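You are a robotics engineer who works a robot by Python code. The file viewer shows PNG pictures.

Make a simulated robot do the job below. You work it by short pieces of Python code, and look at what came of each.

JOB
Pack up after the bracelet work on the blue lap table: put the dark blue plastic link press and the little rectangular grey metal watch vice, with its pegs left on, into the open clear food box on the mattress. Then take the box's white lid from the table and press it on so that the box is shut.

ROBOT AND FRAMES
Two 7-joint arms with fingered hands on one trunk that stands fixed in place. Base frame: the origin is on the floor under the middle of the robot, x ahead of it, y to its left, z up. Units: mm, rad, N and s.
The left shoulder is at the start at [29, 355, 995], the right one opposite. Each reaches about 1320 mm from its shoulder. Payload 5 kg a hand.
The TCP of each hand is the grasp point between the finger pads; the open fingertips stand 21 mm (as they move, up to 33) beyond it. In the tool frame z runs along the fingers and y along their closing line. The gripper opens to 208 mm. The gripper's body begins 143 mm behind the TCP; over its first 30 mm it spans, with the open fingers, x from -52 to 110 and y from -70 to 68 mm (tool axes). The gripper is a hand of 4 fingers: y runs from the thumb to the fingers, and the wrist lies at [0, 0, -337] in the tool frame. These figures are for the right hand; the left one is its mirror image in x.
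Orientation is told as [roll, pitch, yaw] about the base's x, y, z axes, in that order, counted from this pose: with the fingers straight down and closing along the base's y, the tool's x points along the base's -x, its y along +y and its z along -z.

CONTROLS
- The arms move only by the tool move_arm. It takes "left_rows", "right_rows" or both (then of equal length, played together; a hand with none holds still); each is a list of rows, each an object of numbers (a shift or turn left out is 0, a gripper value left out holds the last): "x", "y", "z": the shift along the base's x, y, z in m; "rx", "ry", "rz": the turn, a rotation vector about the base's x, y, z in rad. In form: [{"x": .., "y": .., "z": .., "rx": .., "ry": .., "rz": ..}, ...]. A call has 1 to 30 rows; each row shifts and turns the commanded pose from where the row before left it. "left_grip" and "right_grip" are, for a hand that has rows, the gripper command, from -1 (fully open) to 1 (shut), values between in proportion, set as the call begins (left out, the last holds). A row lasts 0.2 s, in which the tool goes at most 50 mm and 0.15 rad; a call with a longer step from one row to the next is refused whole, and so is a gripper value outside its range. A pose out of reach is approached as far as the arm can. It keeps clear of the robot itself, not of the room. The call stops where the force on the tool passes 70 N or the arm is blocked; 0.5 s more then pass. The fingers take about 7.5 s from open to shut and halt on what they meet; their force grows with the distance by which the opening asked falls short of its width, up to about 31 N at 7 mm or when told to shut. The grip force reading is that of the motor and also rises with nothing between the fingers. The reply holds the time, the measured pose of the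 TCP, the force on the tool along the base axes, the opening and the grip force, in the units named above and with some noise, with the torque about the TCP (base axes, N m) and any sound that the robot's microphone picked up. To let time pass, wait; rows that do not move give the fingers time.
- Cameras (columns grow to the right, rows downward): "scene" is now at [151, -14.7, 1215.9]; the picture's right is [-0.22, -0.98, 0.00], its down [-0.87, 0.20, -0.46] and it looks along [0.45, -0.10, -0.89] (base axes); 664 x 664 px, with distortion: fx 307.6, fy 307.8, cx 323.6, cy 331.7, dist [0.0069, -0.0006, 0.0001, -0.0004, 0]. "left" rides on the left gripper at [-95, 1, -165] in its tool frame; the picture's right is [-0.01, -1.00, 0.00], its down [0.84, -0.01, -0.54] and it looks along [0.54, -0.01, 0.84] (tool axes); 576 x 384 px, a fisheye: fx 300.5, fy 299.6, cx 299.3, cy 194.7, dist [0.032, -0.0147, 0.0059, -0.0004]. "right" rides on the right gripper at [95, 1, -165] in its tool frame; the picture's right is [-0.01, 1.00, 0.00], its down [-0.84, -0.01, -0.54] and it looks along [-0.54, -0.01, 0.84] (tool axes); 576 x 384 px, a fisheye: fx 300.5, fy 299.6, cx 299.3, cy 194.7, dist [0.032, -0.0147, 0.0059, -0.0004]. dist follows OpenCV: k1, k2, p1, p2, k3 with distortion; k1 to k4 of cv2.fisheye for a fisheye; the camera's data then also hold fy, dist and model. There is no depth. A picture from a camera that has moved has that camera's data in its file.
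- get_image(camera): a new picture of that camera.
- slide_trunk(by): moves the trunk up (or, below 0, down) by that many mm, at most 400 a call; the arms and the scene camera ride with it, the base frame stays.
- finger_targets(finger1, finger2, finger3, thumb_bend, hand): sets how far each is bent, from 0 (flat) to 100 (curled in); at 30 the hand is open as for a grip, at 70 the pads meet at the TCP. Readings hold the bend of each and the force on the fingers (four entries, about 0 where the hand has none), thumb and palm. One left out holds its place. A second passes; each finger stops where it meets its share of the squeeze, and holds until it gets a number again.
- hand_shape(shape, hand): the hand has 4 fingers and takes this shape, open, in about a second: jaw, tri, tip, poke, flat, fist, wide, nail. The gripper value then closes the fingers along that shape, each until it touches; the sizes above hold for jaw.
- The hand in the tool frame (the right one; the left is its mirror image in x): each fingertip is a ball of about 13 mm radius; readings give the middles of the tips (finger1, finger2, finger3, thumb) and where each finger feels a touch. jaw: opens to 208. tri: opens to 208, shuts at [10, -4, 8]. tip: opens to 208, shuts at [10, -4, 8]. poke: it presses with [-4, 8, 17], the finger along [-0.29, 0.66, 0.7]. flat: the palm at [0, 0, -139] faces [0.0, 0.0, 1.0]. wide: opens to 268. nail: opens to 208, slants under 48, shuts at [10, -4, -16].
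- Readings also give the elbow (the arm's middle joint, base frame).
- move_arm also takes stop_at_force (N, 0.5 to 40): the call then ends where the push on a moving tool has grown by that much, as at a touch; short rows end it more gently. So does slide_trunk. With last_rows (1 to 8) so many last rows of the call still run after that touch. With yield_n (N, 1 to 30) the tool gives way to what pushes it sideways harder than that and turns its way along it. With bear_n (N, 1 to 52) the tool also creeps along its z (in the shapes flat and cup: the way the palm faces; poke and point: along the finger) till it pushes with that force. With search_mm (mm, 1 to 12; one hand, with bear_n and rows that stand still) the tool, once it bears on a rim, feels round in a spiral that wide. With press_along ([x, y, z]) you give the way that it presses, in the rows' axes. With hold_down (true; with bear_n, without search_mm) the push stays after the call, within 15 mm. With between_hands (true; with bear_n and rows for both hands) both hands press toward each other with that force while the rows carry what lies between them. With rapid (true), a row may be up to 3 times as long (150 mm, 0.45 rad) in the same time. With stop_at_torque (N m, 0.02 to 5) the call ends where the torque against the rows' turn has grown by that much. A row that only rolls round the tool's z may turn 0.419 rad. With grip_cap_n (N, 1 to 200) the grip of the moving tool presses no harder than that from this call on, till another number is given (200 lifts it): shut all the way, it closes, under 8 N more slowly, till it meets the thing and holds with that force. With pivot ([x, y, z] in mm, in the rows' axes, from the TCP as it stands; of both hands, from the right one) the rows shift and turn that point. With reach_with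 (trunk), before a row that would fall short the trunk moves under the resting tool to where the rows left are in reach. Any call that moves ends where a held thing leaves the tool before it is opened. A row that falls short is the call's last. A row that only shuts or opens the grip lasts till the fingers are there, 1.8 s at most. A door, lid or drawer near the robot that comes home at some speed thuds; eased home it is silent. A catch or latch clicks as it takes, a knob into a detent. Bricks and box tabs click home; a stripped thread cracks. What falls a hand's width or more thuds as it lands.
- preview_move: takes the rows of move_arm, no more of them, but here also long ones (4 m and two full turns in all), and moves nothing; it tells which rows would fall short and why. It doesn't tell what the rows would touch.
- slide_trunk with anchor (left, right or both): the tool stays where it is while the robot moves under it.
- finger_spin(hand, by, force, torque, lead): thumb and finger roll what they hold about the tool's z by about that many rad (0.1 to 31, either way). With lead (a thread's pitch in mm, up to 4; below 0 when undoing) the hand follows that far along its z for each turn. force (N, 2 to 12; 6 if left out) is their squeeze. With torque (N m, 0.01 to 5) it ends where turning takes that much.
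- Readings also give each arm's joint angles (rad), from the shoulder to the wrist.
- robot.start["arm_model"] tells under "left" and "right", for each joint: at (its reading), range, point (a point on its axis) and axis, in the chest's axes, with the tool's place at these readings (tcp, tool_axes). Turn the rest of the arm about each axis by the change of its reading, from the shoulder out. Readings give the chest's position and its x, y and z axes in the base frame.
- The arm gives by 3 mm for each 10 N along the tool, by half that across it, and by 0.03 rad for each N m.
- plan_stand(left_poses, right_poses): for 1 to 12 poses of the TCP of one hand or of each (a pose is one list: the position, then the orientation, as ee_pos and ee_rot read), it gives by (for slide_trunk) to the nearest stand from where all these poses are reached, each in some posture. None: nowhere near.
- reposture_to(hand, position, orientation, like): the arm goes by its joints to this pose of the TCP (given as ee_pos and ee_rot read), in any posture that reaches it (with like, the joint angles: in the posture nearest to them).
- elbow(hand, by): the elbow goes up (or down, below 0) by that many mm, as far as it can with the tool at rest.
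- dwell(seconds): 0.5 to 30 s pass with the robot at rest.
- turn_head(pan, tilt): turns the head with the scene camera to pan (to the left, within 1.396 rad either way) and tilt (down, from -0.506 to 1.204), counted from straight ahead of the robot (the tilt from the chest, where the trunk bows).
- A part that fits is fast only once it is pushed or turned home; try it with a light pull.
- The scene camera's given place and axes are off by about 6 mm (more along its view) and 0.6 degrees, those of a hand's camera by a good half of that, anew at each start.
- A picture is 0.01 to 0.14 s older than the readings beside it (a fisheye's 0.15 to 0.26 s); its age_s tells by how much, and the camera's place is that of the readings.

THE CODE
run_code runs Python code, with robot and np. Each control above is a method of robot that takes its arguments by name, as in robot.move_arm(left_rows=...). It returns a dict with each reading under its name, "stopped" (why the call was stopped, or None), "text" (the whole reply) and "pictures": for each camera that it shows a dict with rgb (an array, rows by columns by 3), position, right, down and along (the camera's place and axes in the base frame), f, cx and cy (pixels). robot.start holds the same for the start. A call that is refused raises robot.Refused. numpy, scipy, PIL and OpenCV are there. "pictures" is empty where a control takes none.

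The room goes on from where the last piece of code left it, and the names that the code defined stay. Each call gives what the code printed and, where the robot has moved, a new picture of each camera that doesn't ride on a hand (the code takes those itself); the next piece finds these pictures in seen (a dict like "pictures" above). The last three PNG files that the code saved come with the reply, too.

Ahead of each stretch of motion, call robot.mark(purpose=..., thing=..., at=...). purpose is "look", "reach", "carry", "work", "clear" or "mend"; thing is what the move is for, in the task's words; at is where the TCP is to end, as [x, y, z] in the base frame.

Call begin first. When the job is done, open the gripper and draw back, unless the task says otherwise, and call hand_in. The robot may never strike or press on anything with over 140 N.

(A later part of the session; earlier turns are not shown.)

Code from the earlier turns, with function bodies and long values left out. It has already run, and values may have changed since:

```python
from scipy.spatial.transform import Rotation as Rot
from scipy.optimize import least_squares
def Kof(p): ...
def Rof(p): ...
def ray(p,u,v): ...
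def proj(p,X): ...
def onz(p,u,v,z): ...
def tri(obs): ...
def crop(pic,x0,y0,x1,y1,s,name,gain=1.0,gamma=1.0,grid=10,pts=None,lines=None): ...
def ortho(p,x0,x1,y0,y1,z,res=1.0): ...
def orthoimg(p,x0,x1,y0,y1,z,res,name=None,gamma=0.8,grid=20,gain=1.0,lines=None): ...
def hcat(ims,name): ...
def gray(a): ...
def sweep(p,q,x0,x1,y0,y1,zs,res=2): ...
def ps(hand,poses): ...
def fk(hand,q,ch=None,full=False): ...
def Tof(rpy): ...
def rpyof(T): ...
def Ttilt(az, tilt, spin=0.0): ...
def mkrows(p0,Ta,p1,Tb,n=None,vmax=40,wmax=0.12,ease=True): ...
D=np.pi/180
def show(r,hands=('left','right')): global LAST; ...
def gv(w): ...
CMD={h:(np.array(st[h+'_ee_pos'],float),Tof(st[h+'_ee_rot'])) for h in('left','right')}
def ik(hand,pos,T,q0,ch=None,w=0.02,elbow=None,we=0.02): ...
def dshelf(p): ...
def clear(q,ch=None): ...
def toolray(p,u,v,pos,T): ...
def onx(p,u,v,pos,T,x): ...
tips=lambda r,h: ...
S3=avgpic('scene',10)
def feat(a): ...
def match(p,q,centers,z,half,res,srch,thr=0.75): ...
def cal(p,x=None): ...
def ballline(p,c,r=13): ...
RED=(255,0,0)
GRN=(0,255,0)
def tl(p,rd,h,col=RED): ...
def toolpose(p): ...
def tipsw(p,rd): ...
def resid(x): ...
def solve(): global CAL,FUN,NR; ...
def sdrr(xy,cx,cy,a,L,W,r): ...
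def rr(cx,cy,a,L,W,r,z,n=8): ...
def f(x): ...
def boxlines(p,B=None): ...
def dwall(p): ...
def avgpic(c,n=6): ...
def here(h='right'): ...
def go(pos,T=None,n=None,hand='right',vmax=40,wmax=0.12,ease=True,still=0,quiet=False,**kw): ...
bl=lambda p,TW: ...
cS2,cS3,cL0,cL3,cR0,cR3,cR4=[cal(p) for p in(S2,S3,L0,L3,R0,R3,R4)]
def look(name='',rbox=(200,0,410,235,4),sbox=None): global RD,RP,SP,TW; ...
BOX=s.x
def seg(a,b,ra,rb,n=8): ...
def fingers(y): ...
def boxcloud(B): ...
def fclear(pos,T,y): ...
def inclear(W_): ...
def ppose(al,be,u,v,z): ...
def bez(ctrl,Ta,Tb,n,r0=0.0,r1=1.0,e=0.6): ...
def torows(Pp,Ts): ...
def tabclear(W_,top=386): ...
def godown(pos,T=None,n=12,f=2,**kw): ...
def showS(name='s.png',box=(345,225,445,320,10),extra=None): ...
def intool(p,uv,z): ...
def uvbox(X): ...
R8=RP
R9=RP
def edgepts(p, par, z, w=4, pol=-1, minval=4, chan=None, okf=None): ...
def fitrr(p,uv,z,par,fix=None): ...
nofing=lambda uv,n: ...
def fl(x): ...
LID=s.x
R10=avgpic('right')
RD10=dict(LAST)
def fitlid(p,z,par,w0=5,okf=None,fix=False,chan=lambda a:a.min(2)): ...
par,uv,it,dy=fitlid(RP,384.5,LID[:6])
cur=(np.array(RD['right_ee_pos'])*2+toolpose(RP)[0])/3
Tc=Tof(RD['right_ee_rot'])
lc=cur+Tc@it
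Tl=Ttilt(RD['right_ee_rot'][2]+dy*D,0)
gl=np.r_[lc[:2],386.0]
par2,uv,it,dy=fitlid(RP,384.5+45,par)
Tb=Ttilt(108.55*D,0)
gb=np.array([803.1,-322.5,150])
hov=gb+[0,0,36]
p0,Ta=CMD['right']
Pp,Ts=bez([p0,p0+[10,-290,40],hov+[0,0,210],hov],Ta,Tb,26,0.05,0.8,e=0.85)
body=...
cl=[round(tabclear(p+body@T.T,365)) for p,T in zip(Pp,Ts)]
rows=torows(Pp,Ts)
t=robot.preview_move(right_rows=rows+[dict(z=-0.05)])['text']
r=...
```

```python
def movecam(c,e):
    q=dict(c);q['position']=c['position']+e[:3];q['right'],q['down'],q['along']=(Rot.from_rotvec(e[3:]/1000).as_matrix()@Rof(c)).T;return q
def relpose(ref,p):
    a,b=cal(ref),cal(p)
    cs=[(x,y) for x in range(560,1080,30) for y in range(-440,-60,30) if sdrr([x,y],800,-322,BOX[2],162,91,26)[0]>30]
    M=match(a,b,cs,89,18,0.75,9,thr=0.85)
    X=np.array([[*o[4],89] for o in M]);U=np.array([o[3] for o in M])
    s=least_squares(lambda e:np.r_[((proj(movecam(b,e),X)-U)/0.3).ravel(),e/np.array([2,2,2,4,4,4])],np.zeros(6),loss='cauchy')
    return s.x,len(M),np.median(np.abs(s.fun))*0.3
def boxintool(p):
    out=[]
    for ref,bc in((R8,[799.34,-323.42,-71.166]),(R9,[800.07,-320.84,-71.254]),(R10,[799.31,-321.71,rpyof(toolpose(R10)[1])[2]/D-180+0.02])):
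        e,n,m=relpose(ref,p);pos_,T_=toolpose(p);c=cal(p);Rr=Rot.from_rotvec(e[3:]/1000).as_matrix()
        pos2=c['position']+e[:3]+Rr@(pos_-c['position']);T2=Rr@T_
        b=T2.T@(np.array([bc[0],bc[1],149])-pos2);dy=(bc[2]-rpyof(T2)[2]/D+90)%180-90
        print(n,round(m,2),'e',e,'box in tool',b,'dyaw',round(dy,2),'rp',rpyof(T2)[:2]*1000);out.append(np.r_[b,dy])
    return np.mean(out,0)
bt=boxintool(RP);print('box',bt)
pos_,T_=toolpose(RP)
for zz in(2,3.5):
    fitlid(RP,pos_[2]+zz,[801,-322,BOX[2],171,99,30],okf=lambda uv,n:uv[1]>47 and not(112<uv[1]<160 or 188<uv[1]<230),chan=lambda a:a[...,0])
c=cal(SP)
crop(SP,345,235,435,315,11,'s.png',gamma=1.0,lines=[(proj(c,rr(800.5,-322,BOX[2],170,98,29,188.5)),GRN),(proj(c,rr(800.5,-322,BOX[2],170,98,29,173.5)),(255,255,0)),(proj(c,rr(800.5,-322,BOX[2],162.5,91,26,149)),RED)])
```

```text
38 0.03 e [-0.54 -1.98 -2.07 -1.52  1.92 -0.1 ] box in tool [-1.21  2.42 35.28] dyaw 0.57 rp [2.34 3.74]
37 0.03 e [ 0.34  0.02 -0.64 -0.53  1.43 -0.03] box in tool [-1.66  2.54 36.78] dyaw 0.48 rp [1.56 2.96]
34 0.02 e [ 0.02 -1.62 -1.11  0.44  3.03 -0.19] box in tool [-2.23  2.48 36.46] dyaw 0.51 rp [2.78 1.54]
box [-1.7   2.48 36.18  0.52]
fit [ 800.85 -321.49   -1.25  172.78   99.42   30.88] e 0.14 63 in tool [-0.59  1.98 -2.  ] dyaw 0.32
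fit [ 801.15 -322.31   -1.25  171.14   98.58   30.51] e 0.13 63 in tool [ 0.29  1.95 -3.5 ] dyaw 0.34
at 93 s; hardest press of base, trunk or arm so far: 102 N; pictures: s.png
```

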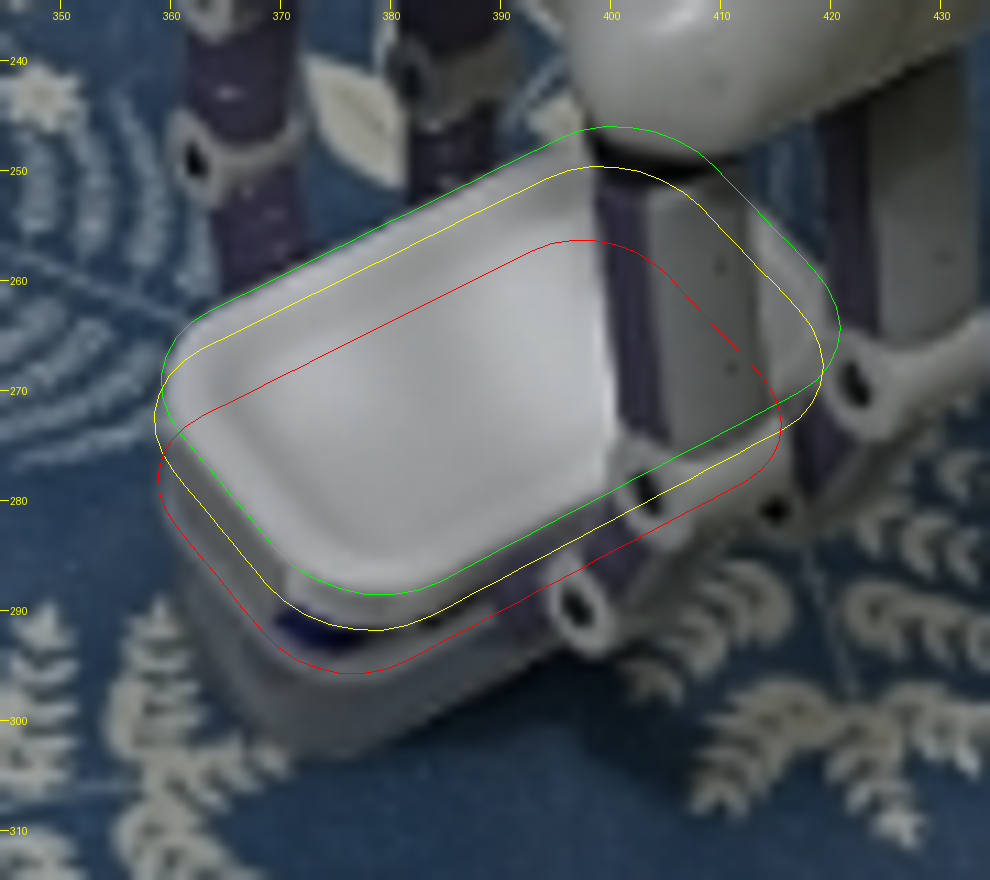

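```python
p0,Ta=CMD['right'];Tb=Rot.from_rotvec([-0.001,-0.002,0.18*D]).as_matrix()@Ta
m=p0+Ta@np.array([-1.2,0.5,0]);m[2]=177;e=m.copy();e[2]=142
r=robot.move_arm(right_rows=mkrows(p0,Ta,m,Tb,n=3,ease=False)+mkrows(m,Tb,e,Tb,n=12,ease=False),stop_at_force=5);show(r,['right'])
CMD['right']=(np.r_[m[:2],r['right_ee_pos'][2]],Tb)
look(rbox=(130,0,480,330,3))
def lidview(z,name='s.png'):
    c=cal(SP)
    hcat([crop(SP,345,235,435,315,8,None,gamma=0.9,lines=[(proj(c,rr(800,-321.5,BOX[2],170,98,29,z)),GRN),(proj(c,rr(800,-321.5,BOX[2],170,98,29,z-15)),(255,255,0)),boxlines(c)[1]]),crop(SP,345,235,435,315,8,None,gamma=0.9)],name)
lidview(r['right_ee_pos'][2]+2.5)
```

```text
t 96.0 stopped stopped in row 14 (right hand): the force on the tool changed by as much as was asked; the commanded pose now lies on the row's line, as far along as the tool got
right {'ee_pos': [801.9, -320.8, 153.3], 'ee_rot': [-0.003, 0.006, 1.89], 'contact_force': [-0.4, 0.6, -0.3], 'moment': [0.04, 0.1, -0.03], 'gripper_width': 92.0, 'gripper_force': 19.7, 'shape': 'jaw', 'bend': [52.0, 52.0, 53.0, 52.0], 'finger forces': [15.3, 15.9, 17.0, 0.1, 13.9, 0.1], 'fingertips': [[29.1, 59.6, 7.9], [-29.3, 59.9, 8.1], [-28.3, -56.5, 7.1], [29.7, -56.5, 6.9]], 'touch': [[29.2, 50.1, 7.7], [-30.4, 49.7, 9.0], [-28.7, -47.2, 7.3], [28.4, -47.5, 6.9]], 'joint angles': [1.758, 0.749, -1.635, 1.686, -1.758, 1.386, 0.641], 'elbow': [501.3, -675.8, 583.7]}
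{"right joints allow a turn about the tool's z of": [2.443, -3.665], 'trunk travel left (down, up)': [-53.0, 568.0], 'chest position': [96.6, 0.2, 674.4], 'chest axes': [[0.9236, 0.0, -0.3832], [0.0, 1.0, 0.0], [0.3832, 0.0, 0.9236]], 'head pan, tilt': [-0.223, 1.094], 'heard': 'snap', 'hardest press of base, trunk or arm so far': '102 N', 'stops so far': 1, 'stopped in row 14 (right hand)': "the force on the tool changed by as much as was asked; the commanded pose now lies on the row's line, as far along as the tool got"}
tool [ 801.34 -320.77  153.01] cmd [ 802.24 -321.52  153.3 ]
[[ 753.89 -367.08  144.91]
 [ 735.34 -311.71  144.4 ]
 [ 846.2  -276.24  146.1 ]
 [ 864.34 -331.33  146.6 ]]
at 96 s; hardest press of base, trunk or arm so far: 102 N; pictures: scene, r.png, s.png
```

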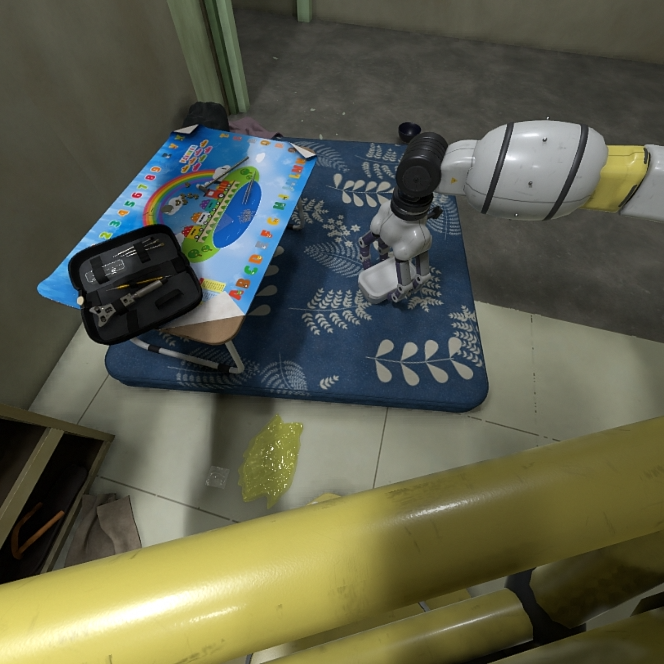

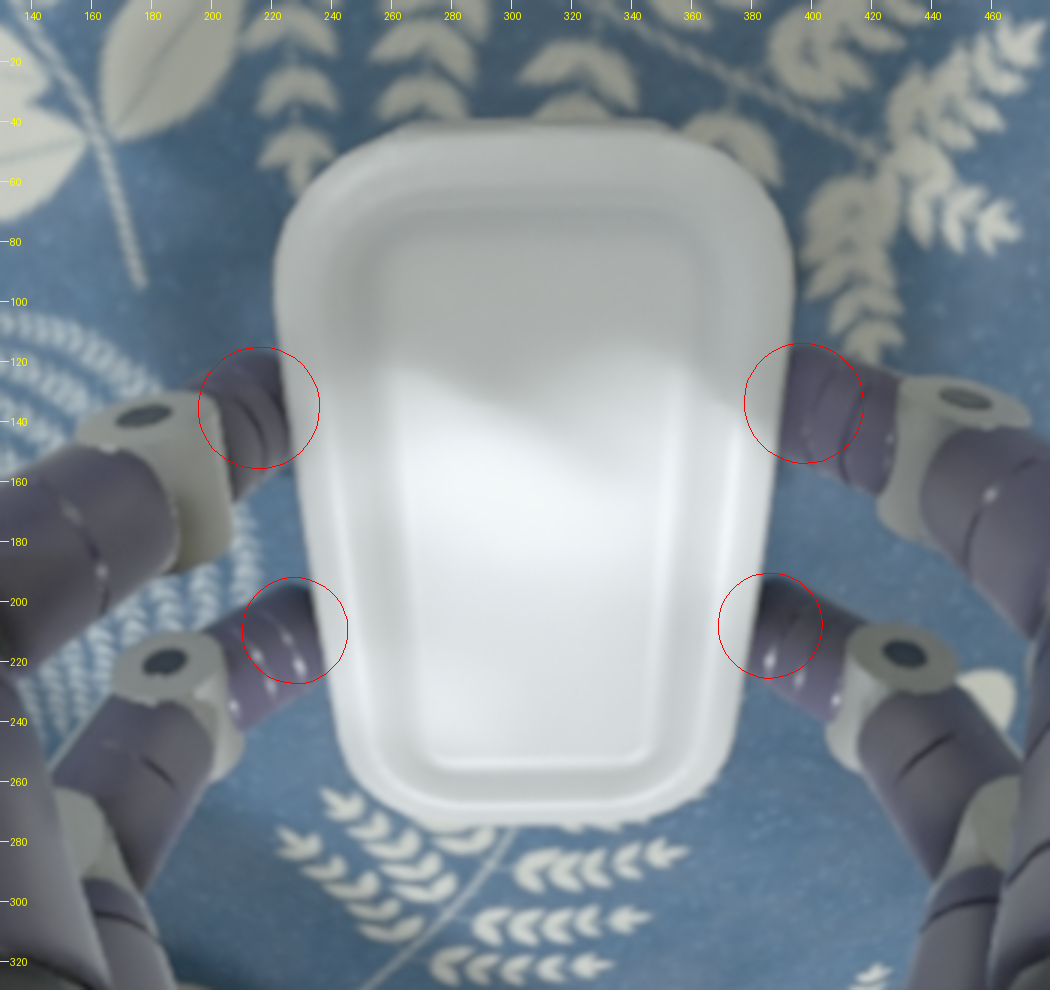

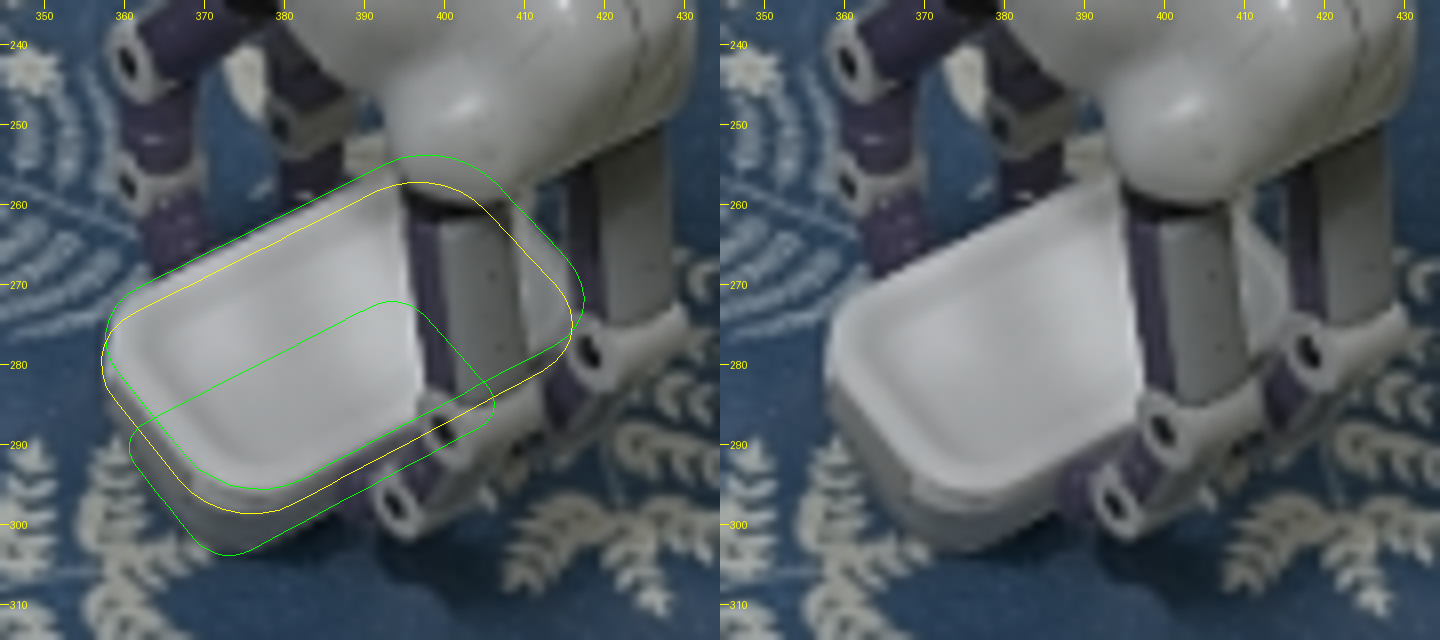

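```python
Sseat=SP;Rseat=RP
robot.mark(purpose='work',thing='white lid',at=CMD['right'][0].round().tolist())
r=robot.move_arm(right_rows=[{}]*6,bear_n=22);show(r,['right']);print(r['text'][-500:])
look(rbox=(130,0,480,330,3));lidview(155)
pos_,T_=toolpose(RP)
fitlid(RP,pos_[2]+2,[801,-322,BOX[2],171,99,30],okf=lambda uv,n:uv[1]>47 and not(112<uv[1]<160 or 188<uv[1]<230),chan=lambda a:a[...,0])
print(boxintool(Rseat),boxintool(RP))
```

```text
t 97.4 stopped None
right {'ee_pos': [803.8, -320.4, 151.6], 'ee_rot': [-0.003, 0.006, 1.89], 'contact_force': [-5.1, -1.4, 21.0], 'mean force': [-3.86, -0.51, 17.36], 'moment': [0.03, 0.23, 0.0], 'gripper_width': 92.0, 'gripper_force': 19.4, 'shape': 'jaw', 'bend': [52.0, 52.0, 53.0, 52.0], 'finger forces': [17.6, 18.3, 16.3, 0.0, 14.5, 0.1], 'fingertips': [[29.1, 59.6, 7.9], [-29.3, 59.9, 8.1], [-28.3, -56.5, 7.1], [29.7, -56.5, 6.9]], 'touch': [[29.0, 50.1, 8.7], [-29.5, 51.7, 8.4], [-29.4, -46.8, 7.1], [28.9, -47.7, 7.1]], 'joint angles': [1.752, 0.747, -1.634, 1.681, -1.758, 1.384, 0.637], 'elbow': [506.0, -674.8, 581.0]}
{"right joints allow a turn about the tool's z of": [2.443, -3.665], 'trunk travel left (down, up)': [-53.0, 568.0], 'chest position': [96.0, 0.4, 674.7], 'chest axes': [[0.9241, -0.0002, -0.3821], [0.0, 1.0, -0.0004], [0.3821, 0.0003, 0.9241]], 'head pan, tilt': [-0.223, 1.094], 'hardest press of base, trunk or arm so far': '102 N', 'stops so far': 1}
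 [-29.5, 51.7, 8.4], [-29.4, -46.8, 7.1], [28.9, -47.7, 7.1]]
right_joint angles: [1.752, 0.747, -1.634, 1.681, -1.758, 1.384, 0.637]
right_elbow: [506.0, -674.8, 581.0]
right joints allow a turn about the tool's z of: [2.443, -3.665]
trunk travel left (down, up): [-53.0, 568.0]
chest position: [96.0, 0.4, 674.7]
chest axes: [[0.9241, -0.0002, -0.3821], [0.0, 1.0, -0.0004], [0.3821, 0.0003, 0.9241]]
head pan, tilt: [-0.223, 1.094]
hardest press of base, trunk or arm so far: 102 N
stops so far: 1
tool [ 802.08 -321.21  152.43] cmd [ 802.24 -321.52  153.3 ]
[[ 754.57 -367.47  144.41]
 [ 736.07 -312.08  144.04]
 [ 846.96 -276.71  145.44]
 [ 865.06 -331.81  145.81]]
fit [ 799.5  -320.34   -1.25  173.88  100.12   30.23] e 0.08 64 in tool [-1.63  2.18 -2.01] dyaw 0.32
40 0.04 e [-0.59 -1.17 -1.63 -1.56  0.46  0.8 ] box in tool [0.71 1.58 2.26] dyaw 0.56 rp [-5.03  6.6 ]
46 0.02 e [ 0.18  0.85 -0.44 -0.4  -0.26  0.57] box in tool [0.32 1.65 3.52] dyaw 0.49 rp [-6.08  5.72]
41 0.03 e [-0.17 -0.69 -0.78  0.22  1.36  0.54] box in tool [-0.25  1.6   3.29] dyaw 0.51 rp [-4.73  4.63]
41 0.05 e [-0.86 -0.51 -2.17 -1.98 -1.09  1.88] box in tool [0.63 2.21 1.04] dyaw 0.55 rp [-3.77  5.12]
45 0.02 e [-0.06  1.49 -0.99 -0.82 -1.8   1.74] box in tool [0.21 2.29 2.3 ] dyaw 0.47 rp [-4.8   4.23]
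43 0.03 e [-0.41 -0.01 -1.33 -0.26 -0.17  1.7 ] box in tool [-0.34  2.25  2.06] dyaw 0.49 rp [-3.43  3.19]
[0.26 1.61 3.02 0.52] [0.17 2.25 1.8  0.5 ]
at 97 s; hardest press of base, trunk or arm so far: 102 N; pictures: scene, r.png, s.png
```

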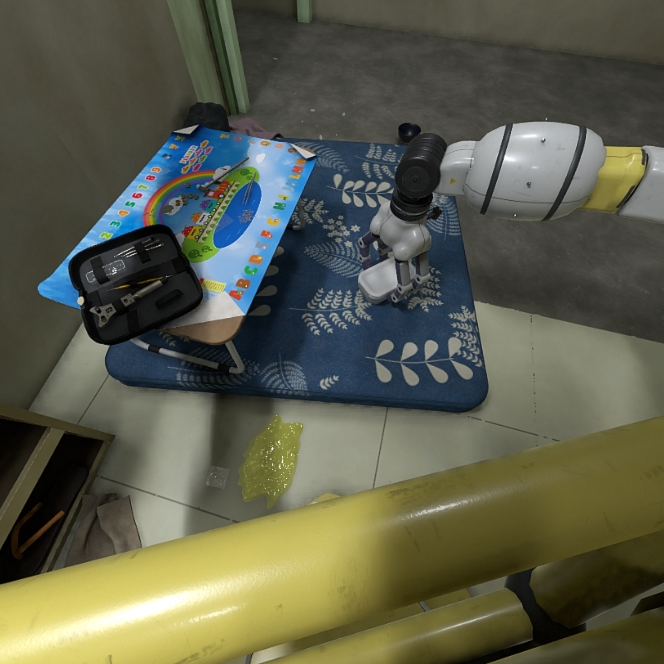

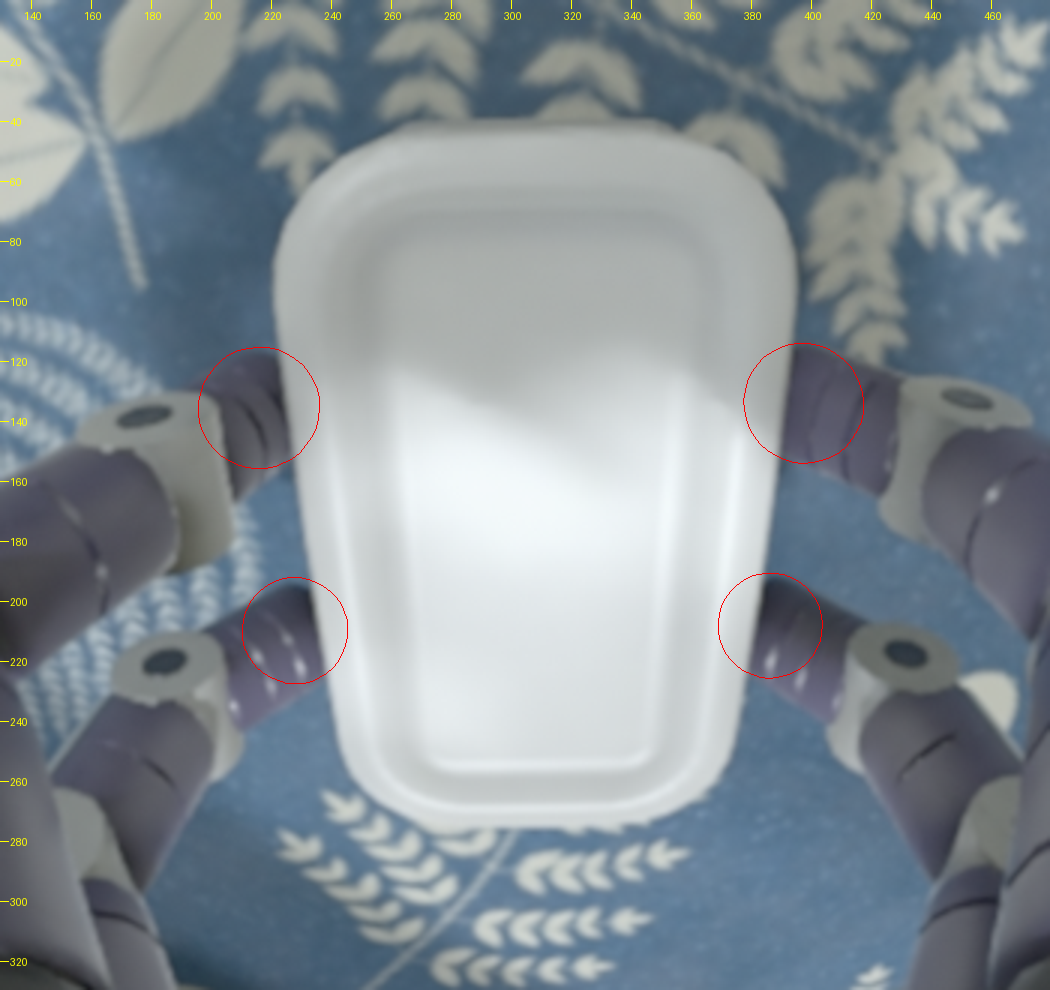

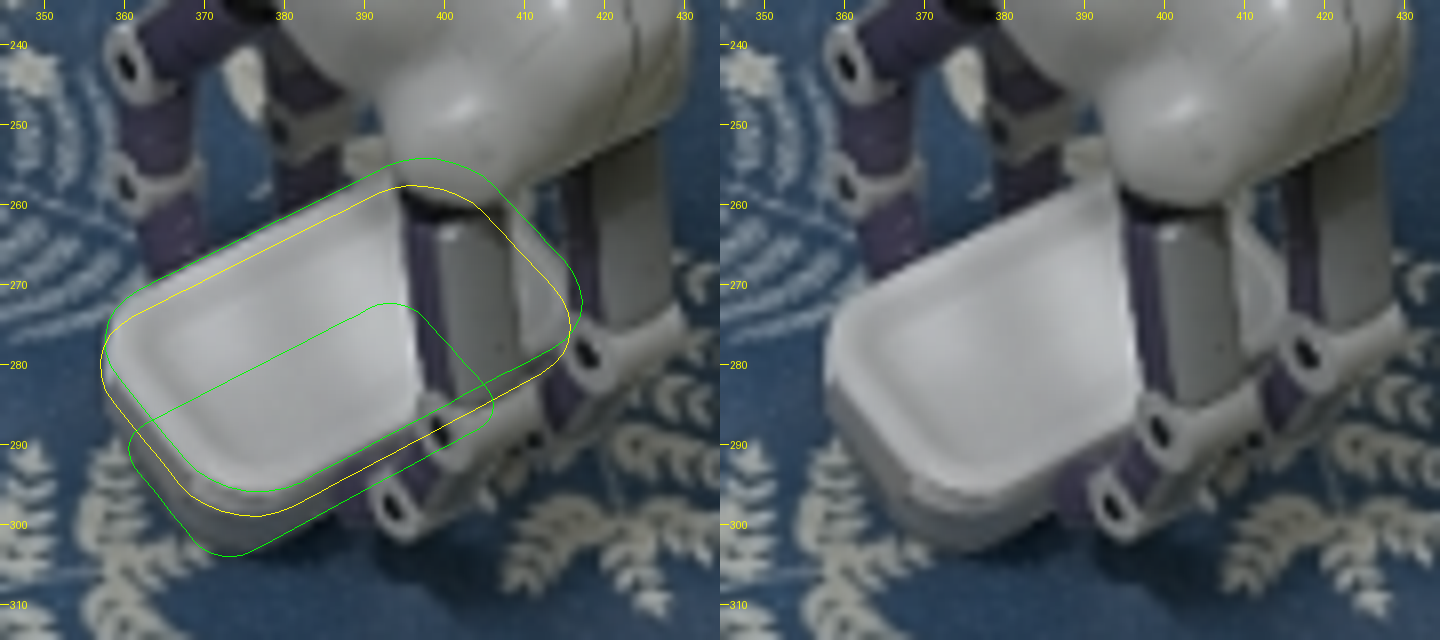

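```python
Spress=SP
robot.mark(purpose='work',thing='white lid',at=[802,-321,162])
r=robot.move_arm(right_rows=[dict(z=k/1000) for k in(3,4,4,3)]+[{}]*4);show(r,['right'])
look(rbox=(130,0,480,330,3))
bx=(350,268,415,312,12)
hcat([crop(Spress,*bx,None,gamma=0.7,lines=[boxlines(cal(Spress))[1]]),crop(SP,*bx,None,gamma=0.7,lines=[boxlines(cal(SP))[1]])],'s.png')
```

```text
t 99.1 stopped None
right {'ee_pos': [801.9, -320.6, 155.5], 'ee_rot': [-0.008, 0.009, 1.889], 'contact_force': [-0.3, 0.7, -2.1], 'mean force': [0.02, 0.08, -1.87], 'moment': [0.03, 0.0, 0.02], 'gripper_width': 92.1, 'gripper_force': 19.7, 'shape': 'jaw', 'bend': [52.0, 52.0, 53.0, 52.0], 'finger forces': [14.7, 15.5, 15.3, 0.1, 15.0, 0.0], 'fingertips': [[28.8, 58.4, 8.3], [-29.3, 59.9, 8.1], [-29.2, -57.3, 8.0], [29.2, -58.6, 7.4]], 'touch': [[29.4, 50.1, 7.6], [-30.6, 49.6, 8.0], [-28.7, -47.8, 8.5], [28.7, -47.8, 7.3]], 'joint angles': [1.756, 0.752, -1.628, 1.689, -1.759, 1.391, 0.641], 'elbow': [504.3, -676.8, 582.8]}
{"right joints allow a turn about the tool's z of": [2.443, -3.665], 'trunk travel left (down, up)': [-53.0, 568.0], 'chest position': [96.6, 0.2, 674.5], 'chest axes': [[0.9237, 0.0, -0.3832], [0.0, 1.0, 0.0], [0.3832, 0.0, 0.9237]], 'head pan, tilt': [-0.223, 1.094], 'hardest press of base, trunk or arm so far': '102 N', 'stops so far': 1}
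tool [ 801.56 -321.72  155.65] cmd [ 802.24 -321.52  153.3 ]
[[ 755.17 -367.37  147.1 ]
 [ 735.57 -312.66  146.95]
 [ 846.91 -276.08  147.89]
 [ 866.41 -331.14  148.84]]
at 99 s; hardest press of base, trunk or arm so far: 102 N; pictures: scene, r.png, s.png
```

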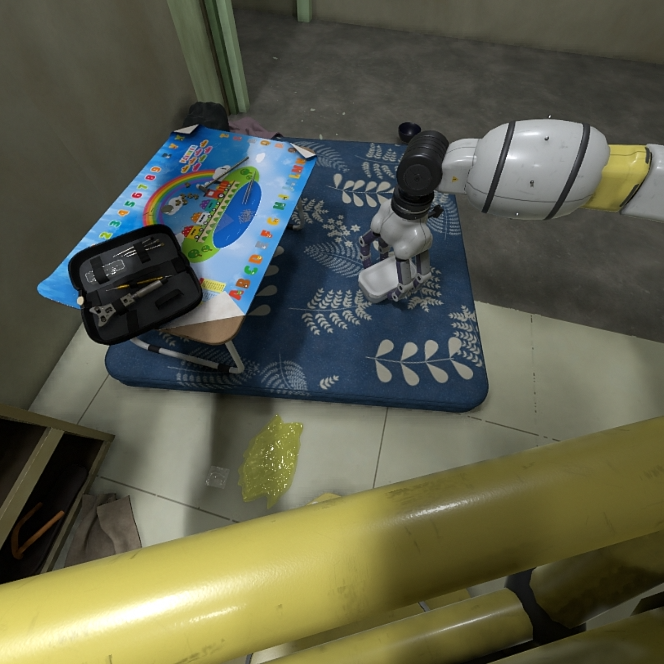

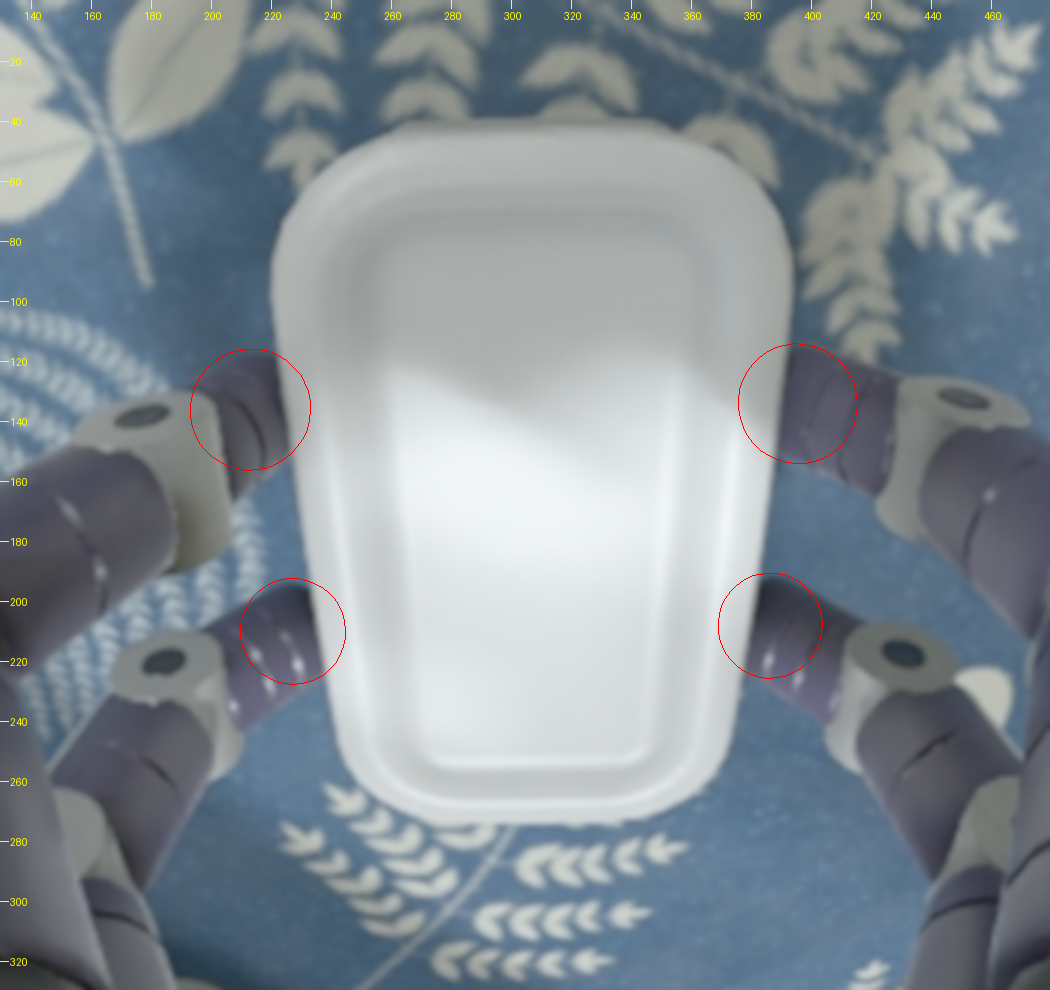

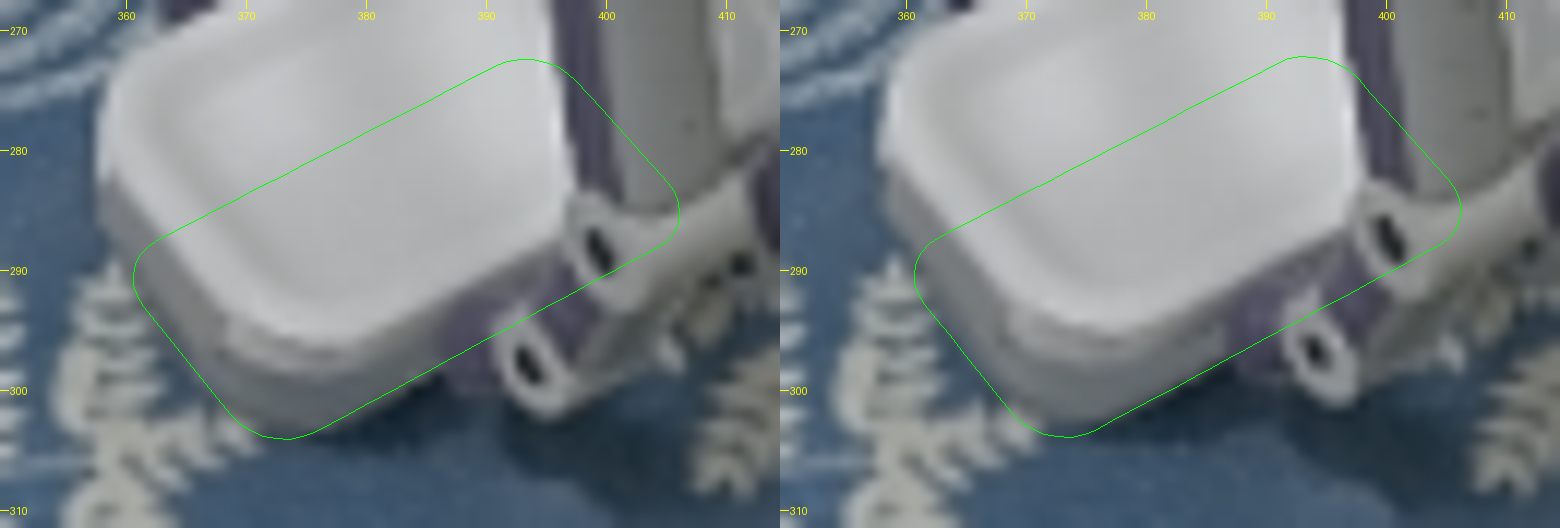

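```python
r=robot.move_arm(right_rows=[dict(z=k/1000) for k in(3,3,2)]+[{}]*4);show(r,['right'])
look(rbox=(130,0,480,330,3))
hcat([crop(Spress,*bx,None,gamma=0.7,lines=[boxlines(cal(Spress))[1]]),crop(SP,*bx,None,gamma=0.7,lines=[boxlines(cal(SP))[1]])],'s.png')
```

```text
t 100.6 stopped None
right {'ee_pos': [803.1, -321.7, 164.4], 'ee_rot': [-0.007, 0.009, 1.889], 'contact_force': [0.0, 0.5, -1.7], 'mean force': [0.09, 0.19, -2.4], 'moment': [0.07, 0.04, 0.0], 'gripper_width': 92.1, 'gripper_force': 19.5, 'shape': 'jaw', 'bend': [52.0, 52.0, 53.0, 52.0], 'finger forces': [14.7, 15.5, 15.3, 0.0, 15.0, 0.0], 'fingertips': [[28.8, 58.4, 8.3], [-29.3, 59.9, 8.1], [-29.2, -57.3, 8.0], [29.2, -58.6, 7.4]], 'touch': [[29.0, 49.6, 7.8], [-30.3, 50.0, 8.0], [-28.4, -48.8, 8.3], [29.4, -47.5, 7.2]], 'joint angles': [1.765, 0.754, -1.623, 1.695, -1.752, 1.401, 0.641], 'elbow': [504.0, -677.1, 585.1]}
{"right joints allow a turn about the tool's z of": [2.443, -3.665], 'trunk travel left (down, up)': [-53.0, 568.0], 'chest position': [96.6, 0.2, 674.5], 'chest axes': [[0.9237, 0.0, -0.3832], [0.0, 1.0, 0.0], [0.3832, 0.0, 0.9237]], 'head pan, tilt': [-0.223, 1.094], 'hardest press of base, trunk or arm so far': '102 N', 'stops so far': 1}
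tool [ 800.76 -321.51  164.02] cmd [ 802.24 -321.52  153.3 ]
[[ 754.38 -367.17  155.47]
 [ 734.77 -312.45  155.36]
 [ 846.11 -275.87  156.27]
 [ 865.62 -330.93  157.18]]
at 101 s; hardest press of base, trunk or arm so far: 102 N; pictures: scene, r.png, s.png
```

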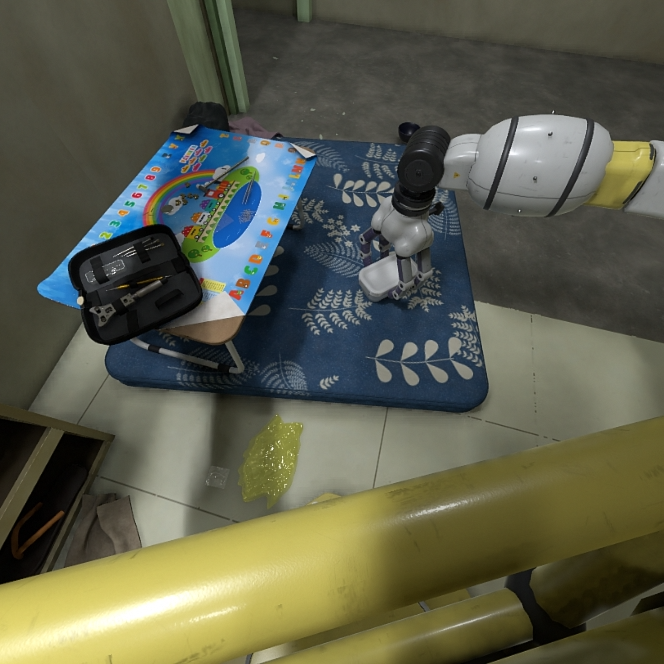

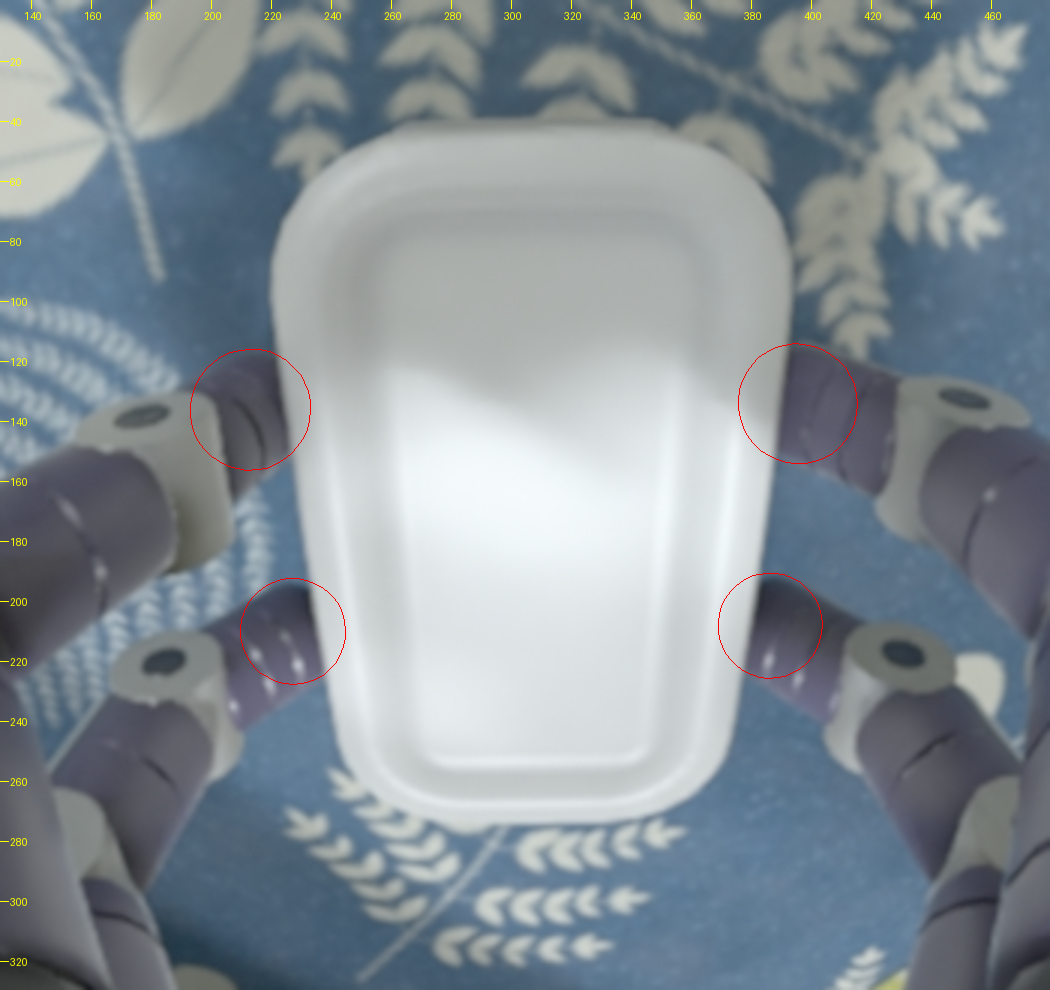

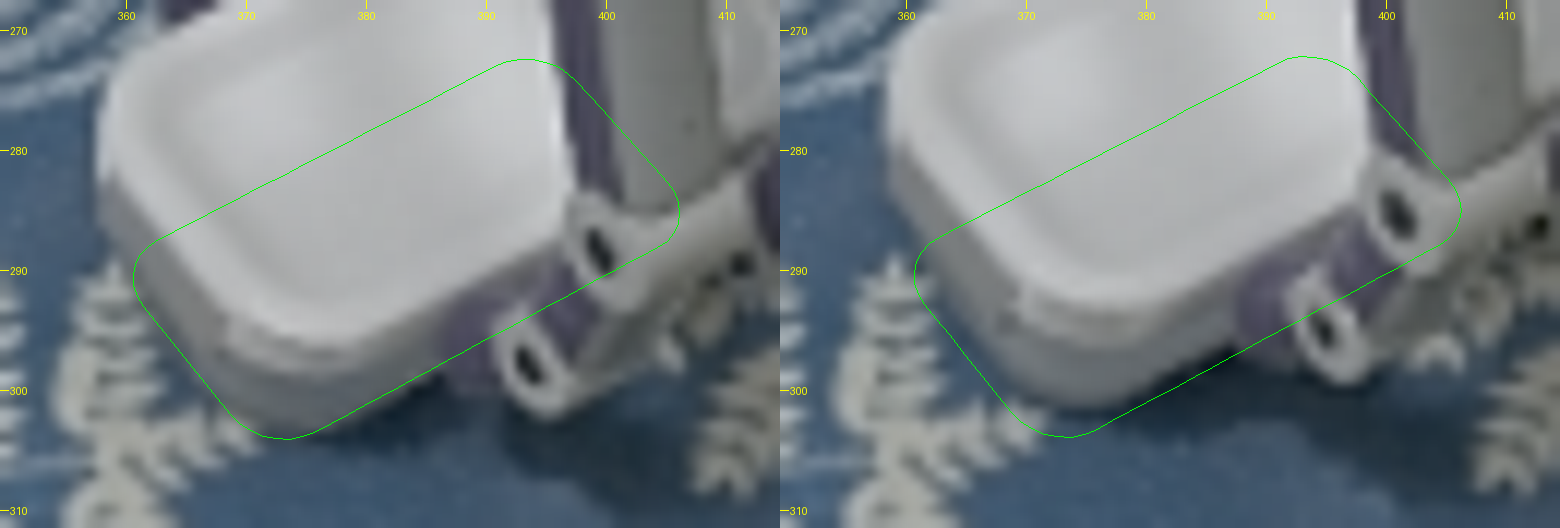

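```python
robot.mark(purpose='carry',thing='clear food box',at=[802,-321,153])
r=robot.move_arm(right_rows=[dict(z=-k/1000) for k in(3,3,3,2,1.5,1)],stop_at_force=4);show(r,['right'])
if r['right_ee_pos'][2]<155.5:
    robot.mark(purpose='clear',thing='white lid',at=[800,-440,380])
    r=robot.move_arm(right_rows=[{}],right_grip=gv(125));show(r,['right'])
    p0=np.array(r['right_ee_pos']);Ta=Tof(r['right_ee_rot'])
    Pp,Ts=bez([p0,p0+[0,0,150],[800,-440,380]],Ta,Ta,12)
    r=robot.move_arm(right_rows=torows(Pp,Ts),right_grip=-1);show(r)
SF=avgpic('scene',10);RF=avgpic('right')
hcat([crop(S3,30,110,330,380,2.6,None,gamma=0.8,grid=0),crop(SF,30,110,330,380,2.6,None,gamma=0.8,grid=0)],'s.png')
hcat([crop(S3,345,240,430,315,8,None,gamma=0.8,lines=[boxlines(cS3)[1]]),crop(SF,345,240,430,315,8,None,gamma=0.8,lines=[boxlines(cal(SF))[1]])],'b.png')
crop(RF,200,100,400,280,5,'r.png',gamma=0.7,grid=20)
```

```text
t 102.6 stopped stopped in row 6 (right hand): the force on the tool changed by as much as was asked; the commanded pose now lies on the row's line, as far along as the tool got
right {'ee_pos': [803.0, -322.6, 152.8], 'ee_rot': [-0.007, 0.007, 1.889], 'contact_force': [0.3, -0.6, -1.0], 'moment': [0.06, 0.02, 0.01], 'gripper_width': 92.0, 'gripper_force': 19.7, 'shape': 'jaw', 'bend': [52.0, 52.0, 53.0, 52.0], 'finger forces': [14.7, 15.7, 15.3, 0.0, 14.8, 0.0], 'fingertips': [[28.8, 58.4, 8.3], [-29.3, 59.9, 8.1], [-29.2, -58.1, 7.9], [29.2, -58.6, 7.4]], 'touch': [[29.2, 49.9, 7.6], [-30.8, 49.6, 8.5], [-29.1, -48.6, 7.4], [29.6, -48.4, 7.3]], 'joint angles': [1.751, 0.75, -1.625, 1.686, -1.761, 1.389, 0.637], 'elbow': [501.8, -676.0, 578.8]}
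{"right joints allow a turn about the tool's z of": [2.443, -3.665], 'trunk travel left (down, up)': [-53.0, 568.0], 'chest position': [96.6, 0.2, 674.5], 'chest axes': [[0.9237, 0.0001, -0.3832], [-0.0001, 1.0, 0.0], [0.3832, 0.0, 0.9237]], 'head pan, tilt': [-0.223, 1.094], 'hardest press of base, trunk or arm so far': '102 N', 'stops so far': 1, 'stopped in row 6 (right hand)': "the force on the tool changed by as much as was asked; the commanded pose now lies on the row's line, as far along as the tool got"}
t 103.8 stopped None
right {'ee_pos': [802.9, -322.7, 152.7], 'ee_rot': [-0.007, 0.009, 1.889], 'contact_force': [0.8, -0.2, 0.1], 'mean force': [0.19, -0.15, 0.18], 'moment': [-0.01, 0.02, 0.0], 'gripper_width': 123.9, 'gripper_force': 0.1, 'shape': 'jaw', 'bend': [46.0, 46.0, 46.0, 47.0], 'finger forces': [0.0, 0.0, 0.0, 0.0, 0.1, 0.0], 'fingertips': [[29.4, 75.2, 7.6], [-29.0, 76.6, 7.8], [-29.6, -76.5, 7.6], [28.7, -75.1, 7.9]], 'joint angles': [1.751, 0.75, -1.627, 1.688, -1.763, 1.389, 0.639], 'elbow': [501.8, -676.0, 578.8]}
{"right joints allow a turn about the tool's z of": [2.443, -3.665], 'trunk travel left (down, up)': [-53.0, 568.0], 'chest position': [96.5, 0.2, 674.5], 'chest axes': [[0.9237, 0.0, -0.3831], [0.0, 1.0, 0.0], [0.3831, 0.0, 0.9237]], 'head pan, tilt': [-0.223, 1.094], 'hardest press of base, trunk or arm so far': '102 N', 'stops so far': 1}
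max step 28.8 0.0
t 106.7 stopped None
left {'ee_pos': [1170.1, 320.0, 703.4], 'ee_rot': [0.22, -0.438, -0.097], 'contact_force': [0.3, -0.2, 0.2], 'moment': [-0.02, -0.04, 0.01], 'gripper_width': 111.0, 'gripper_force': 0.1, 'shape': 'jaw', 'bend': [49.0, 49.0, 49.0, 49.0], 'finger forces': [0.0, 0.0, 0.0, 0.0, 0.1, 0.1], 'fingertips': [[-28.4, 68.7, 8.6], [29.5, 68.0, 8.4], [29.0, -68.2, 8.2], [-28.9, -68.2, 8.9]], 'joint angles': [2.142, -0.005, -0.489, 0.415, 0.293, -1.695, 1.658], 'elbow': [611.2, 333.3, 788.3]}
right {'ee_pos': [798.9, -439.3, 379.6], 'ee_rot': [-0.006, 0.002, 1.892], 'contact_force': [-0.2, -0.3, 0.2], 'moment': [-0.01, 0.0, 0.0], 'gripper_width': 208.2, 'gripper_force': 0.1, 'shape': 'jaw', 'bend': [30.0, 30.0, 30.0, 30.0], 'finger forces': [0.0, 0.0, 0.0, 0.1, 0.0, 0.1], 'fingertips': [[28.4, 116.5, 8.8], [-28.5, 117.8, 9.2], [-28.2, -117.1, 9.5], [28.8, -116.9, 8.3]], 'joint angles': [1.986, 0.949, -1.499, 1.744, -1.548, 1.651, 0.475], 'elbow': [442.0, -747.6, 677.0]}
{"right joints allow a turn about the tool's z of": [2.443, -3.316], 'trunk travel left (down, up)': [-53.0, 568.0], 'chest position': [96.6, -1.1, 675.4], 'chest axes': [[0.9234, 0.0001, -0.3839], [-0.0001, 1.0, 0.0], [0.3839, 0.0001, 0.9234]], 'head pan, tilt': [-0.223, 1.094], 'hardest press of base, trunk or arm so far': '102 N', 'stops so far': 1}
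at 107 s; hardest press of base, trunk or arm so far: 102 N; pictures: scene, s.png, b.png, r.png
```

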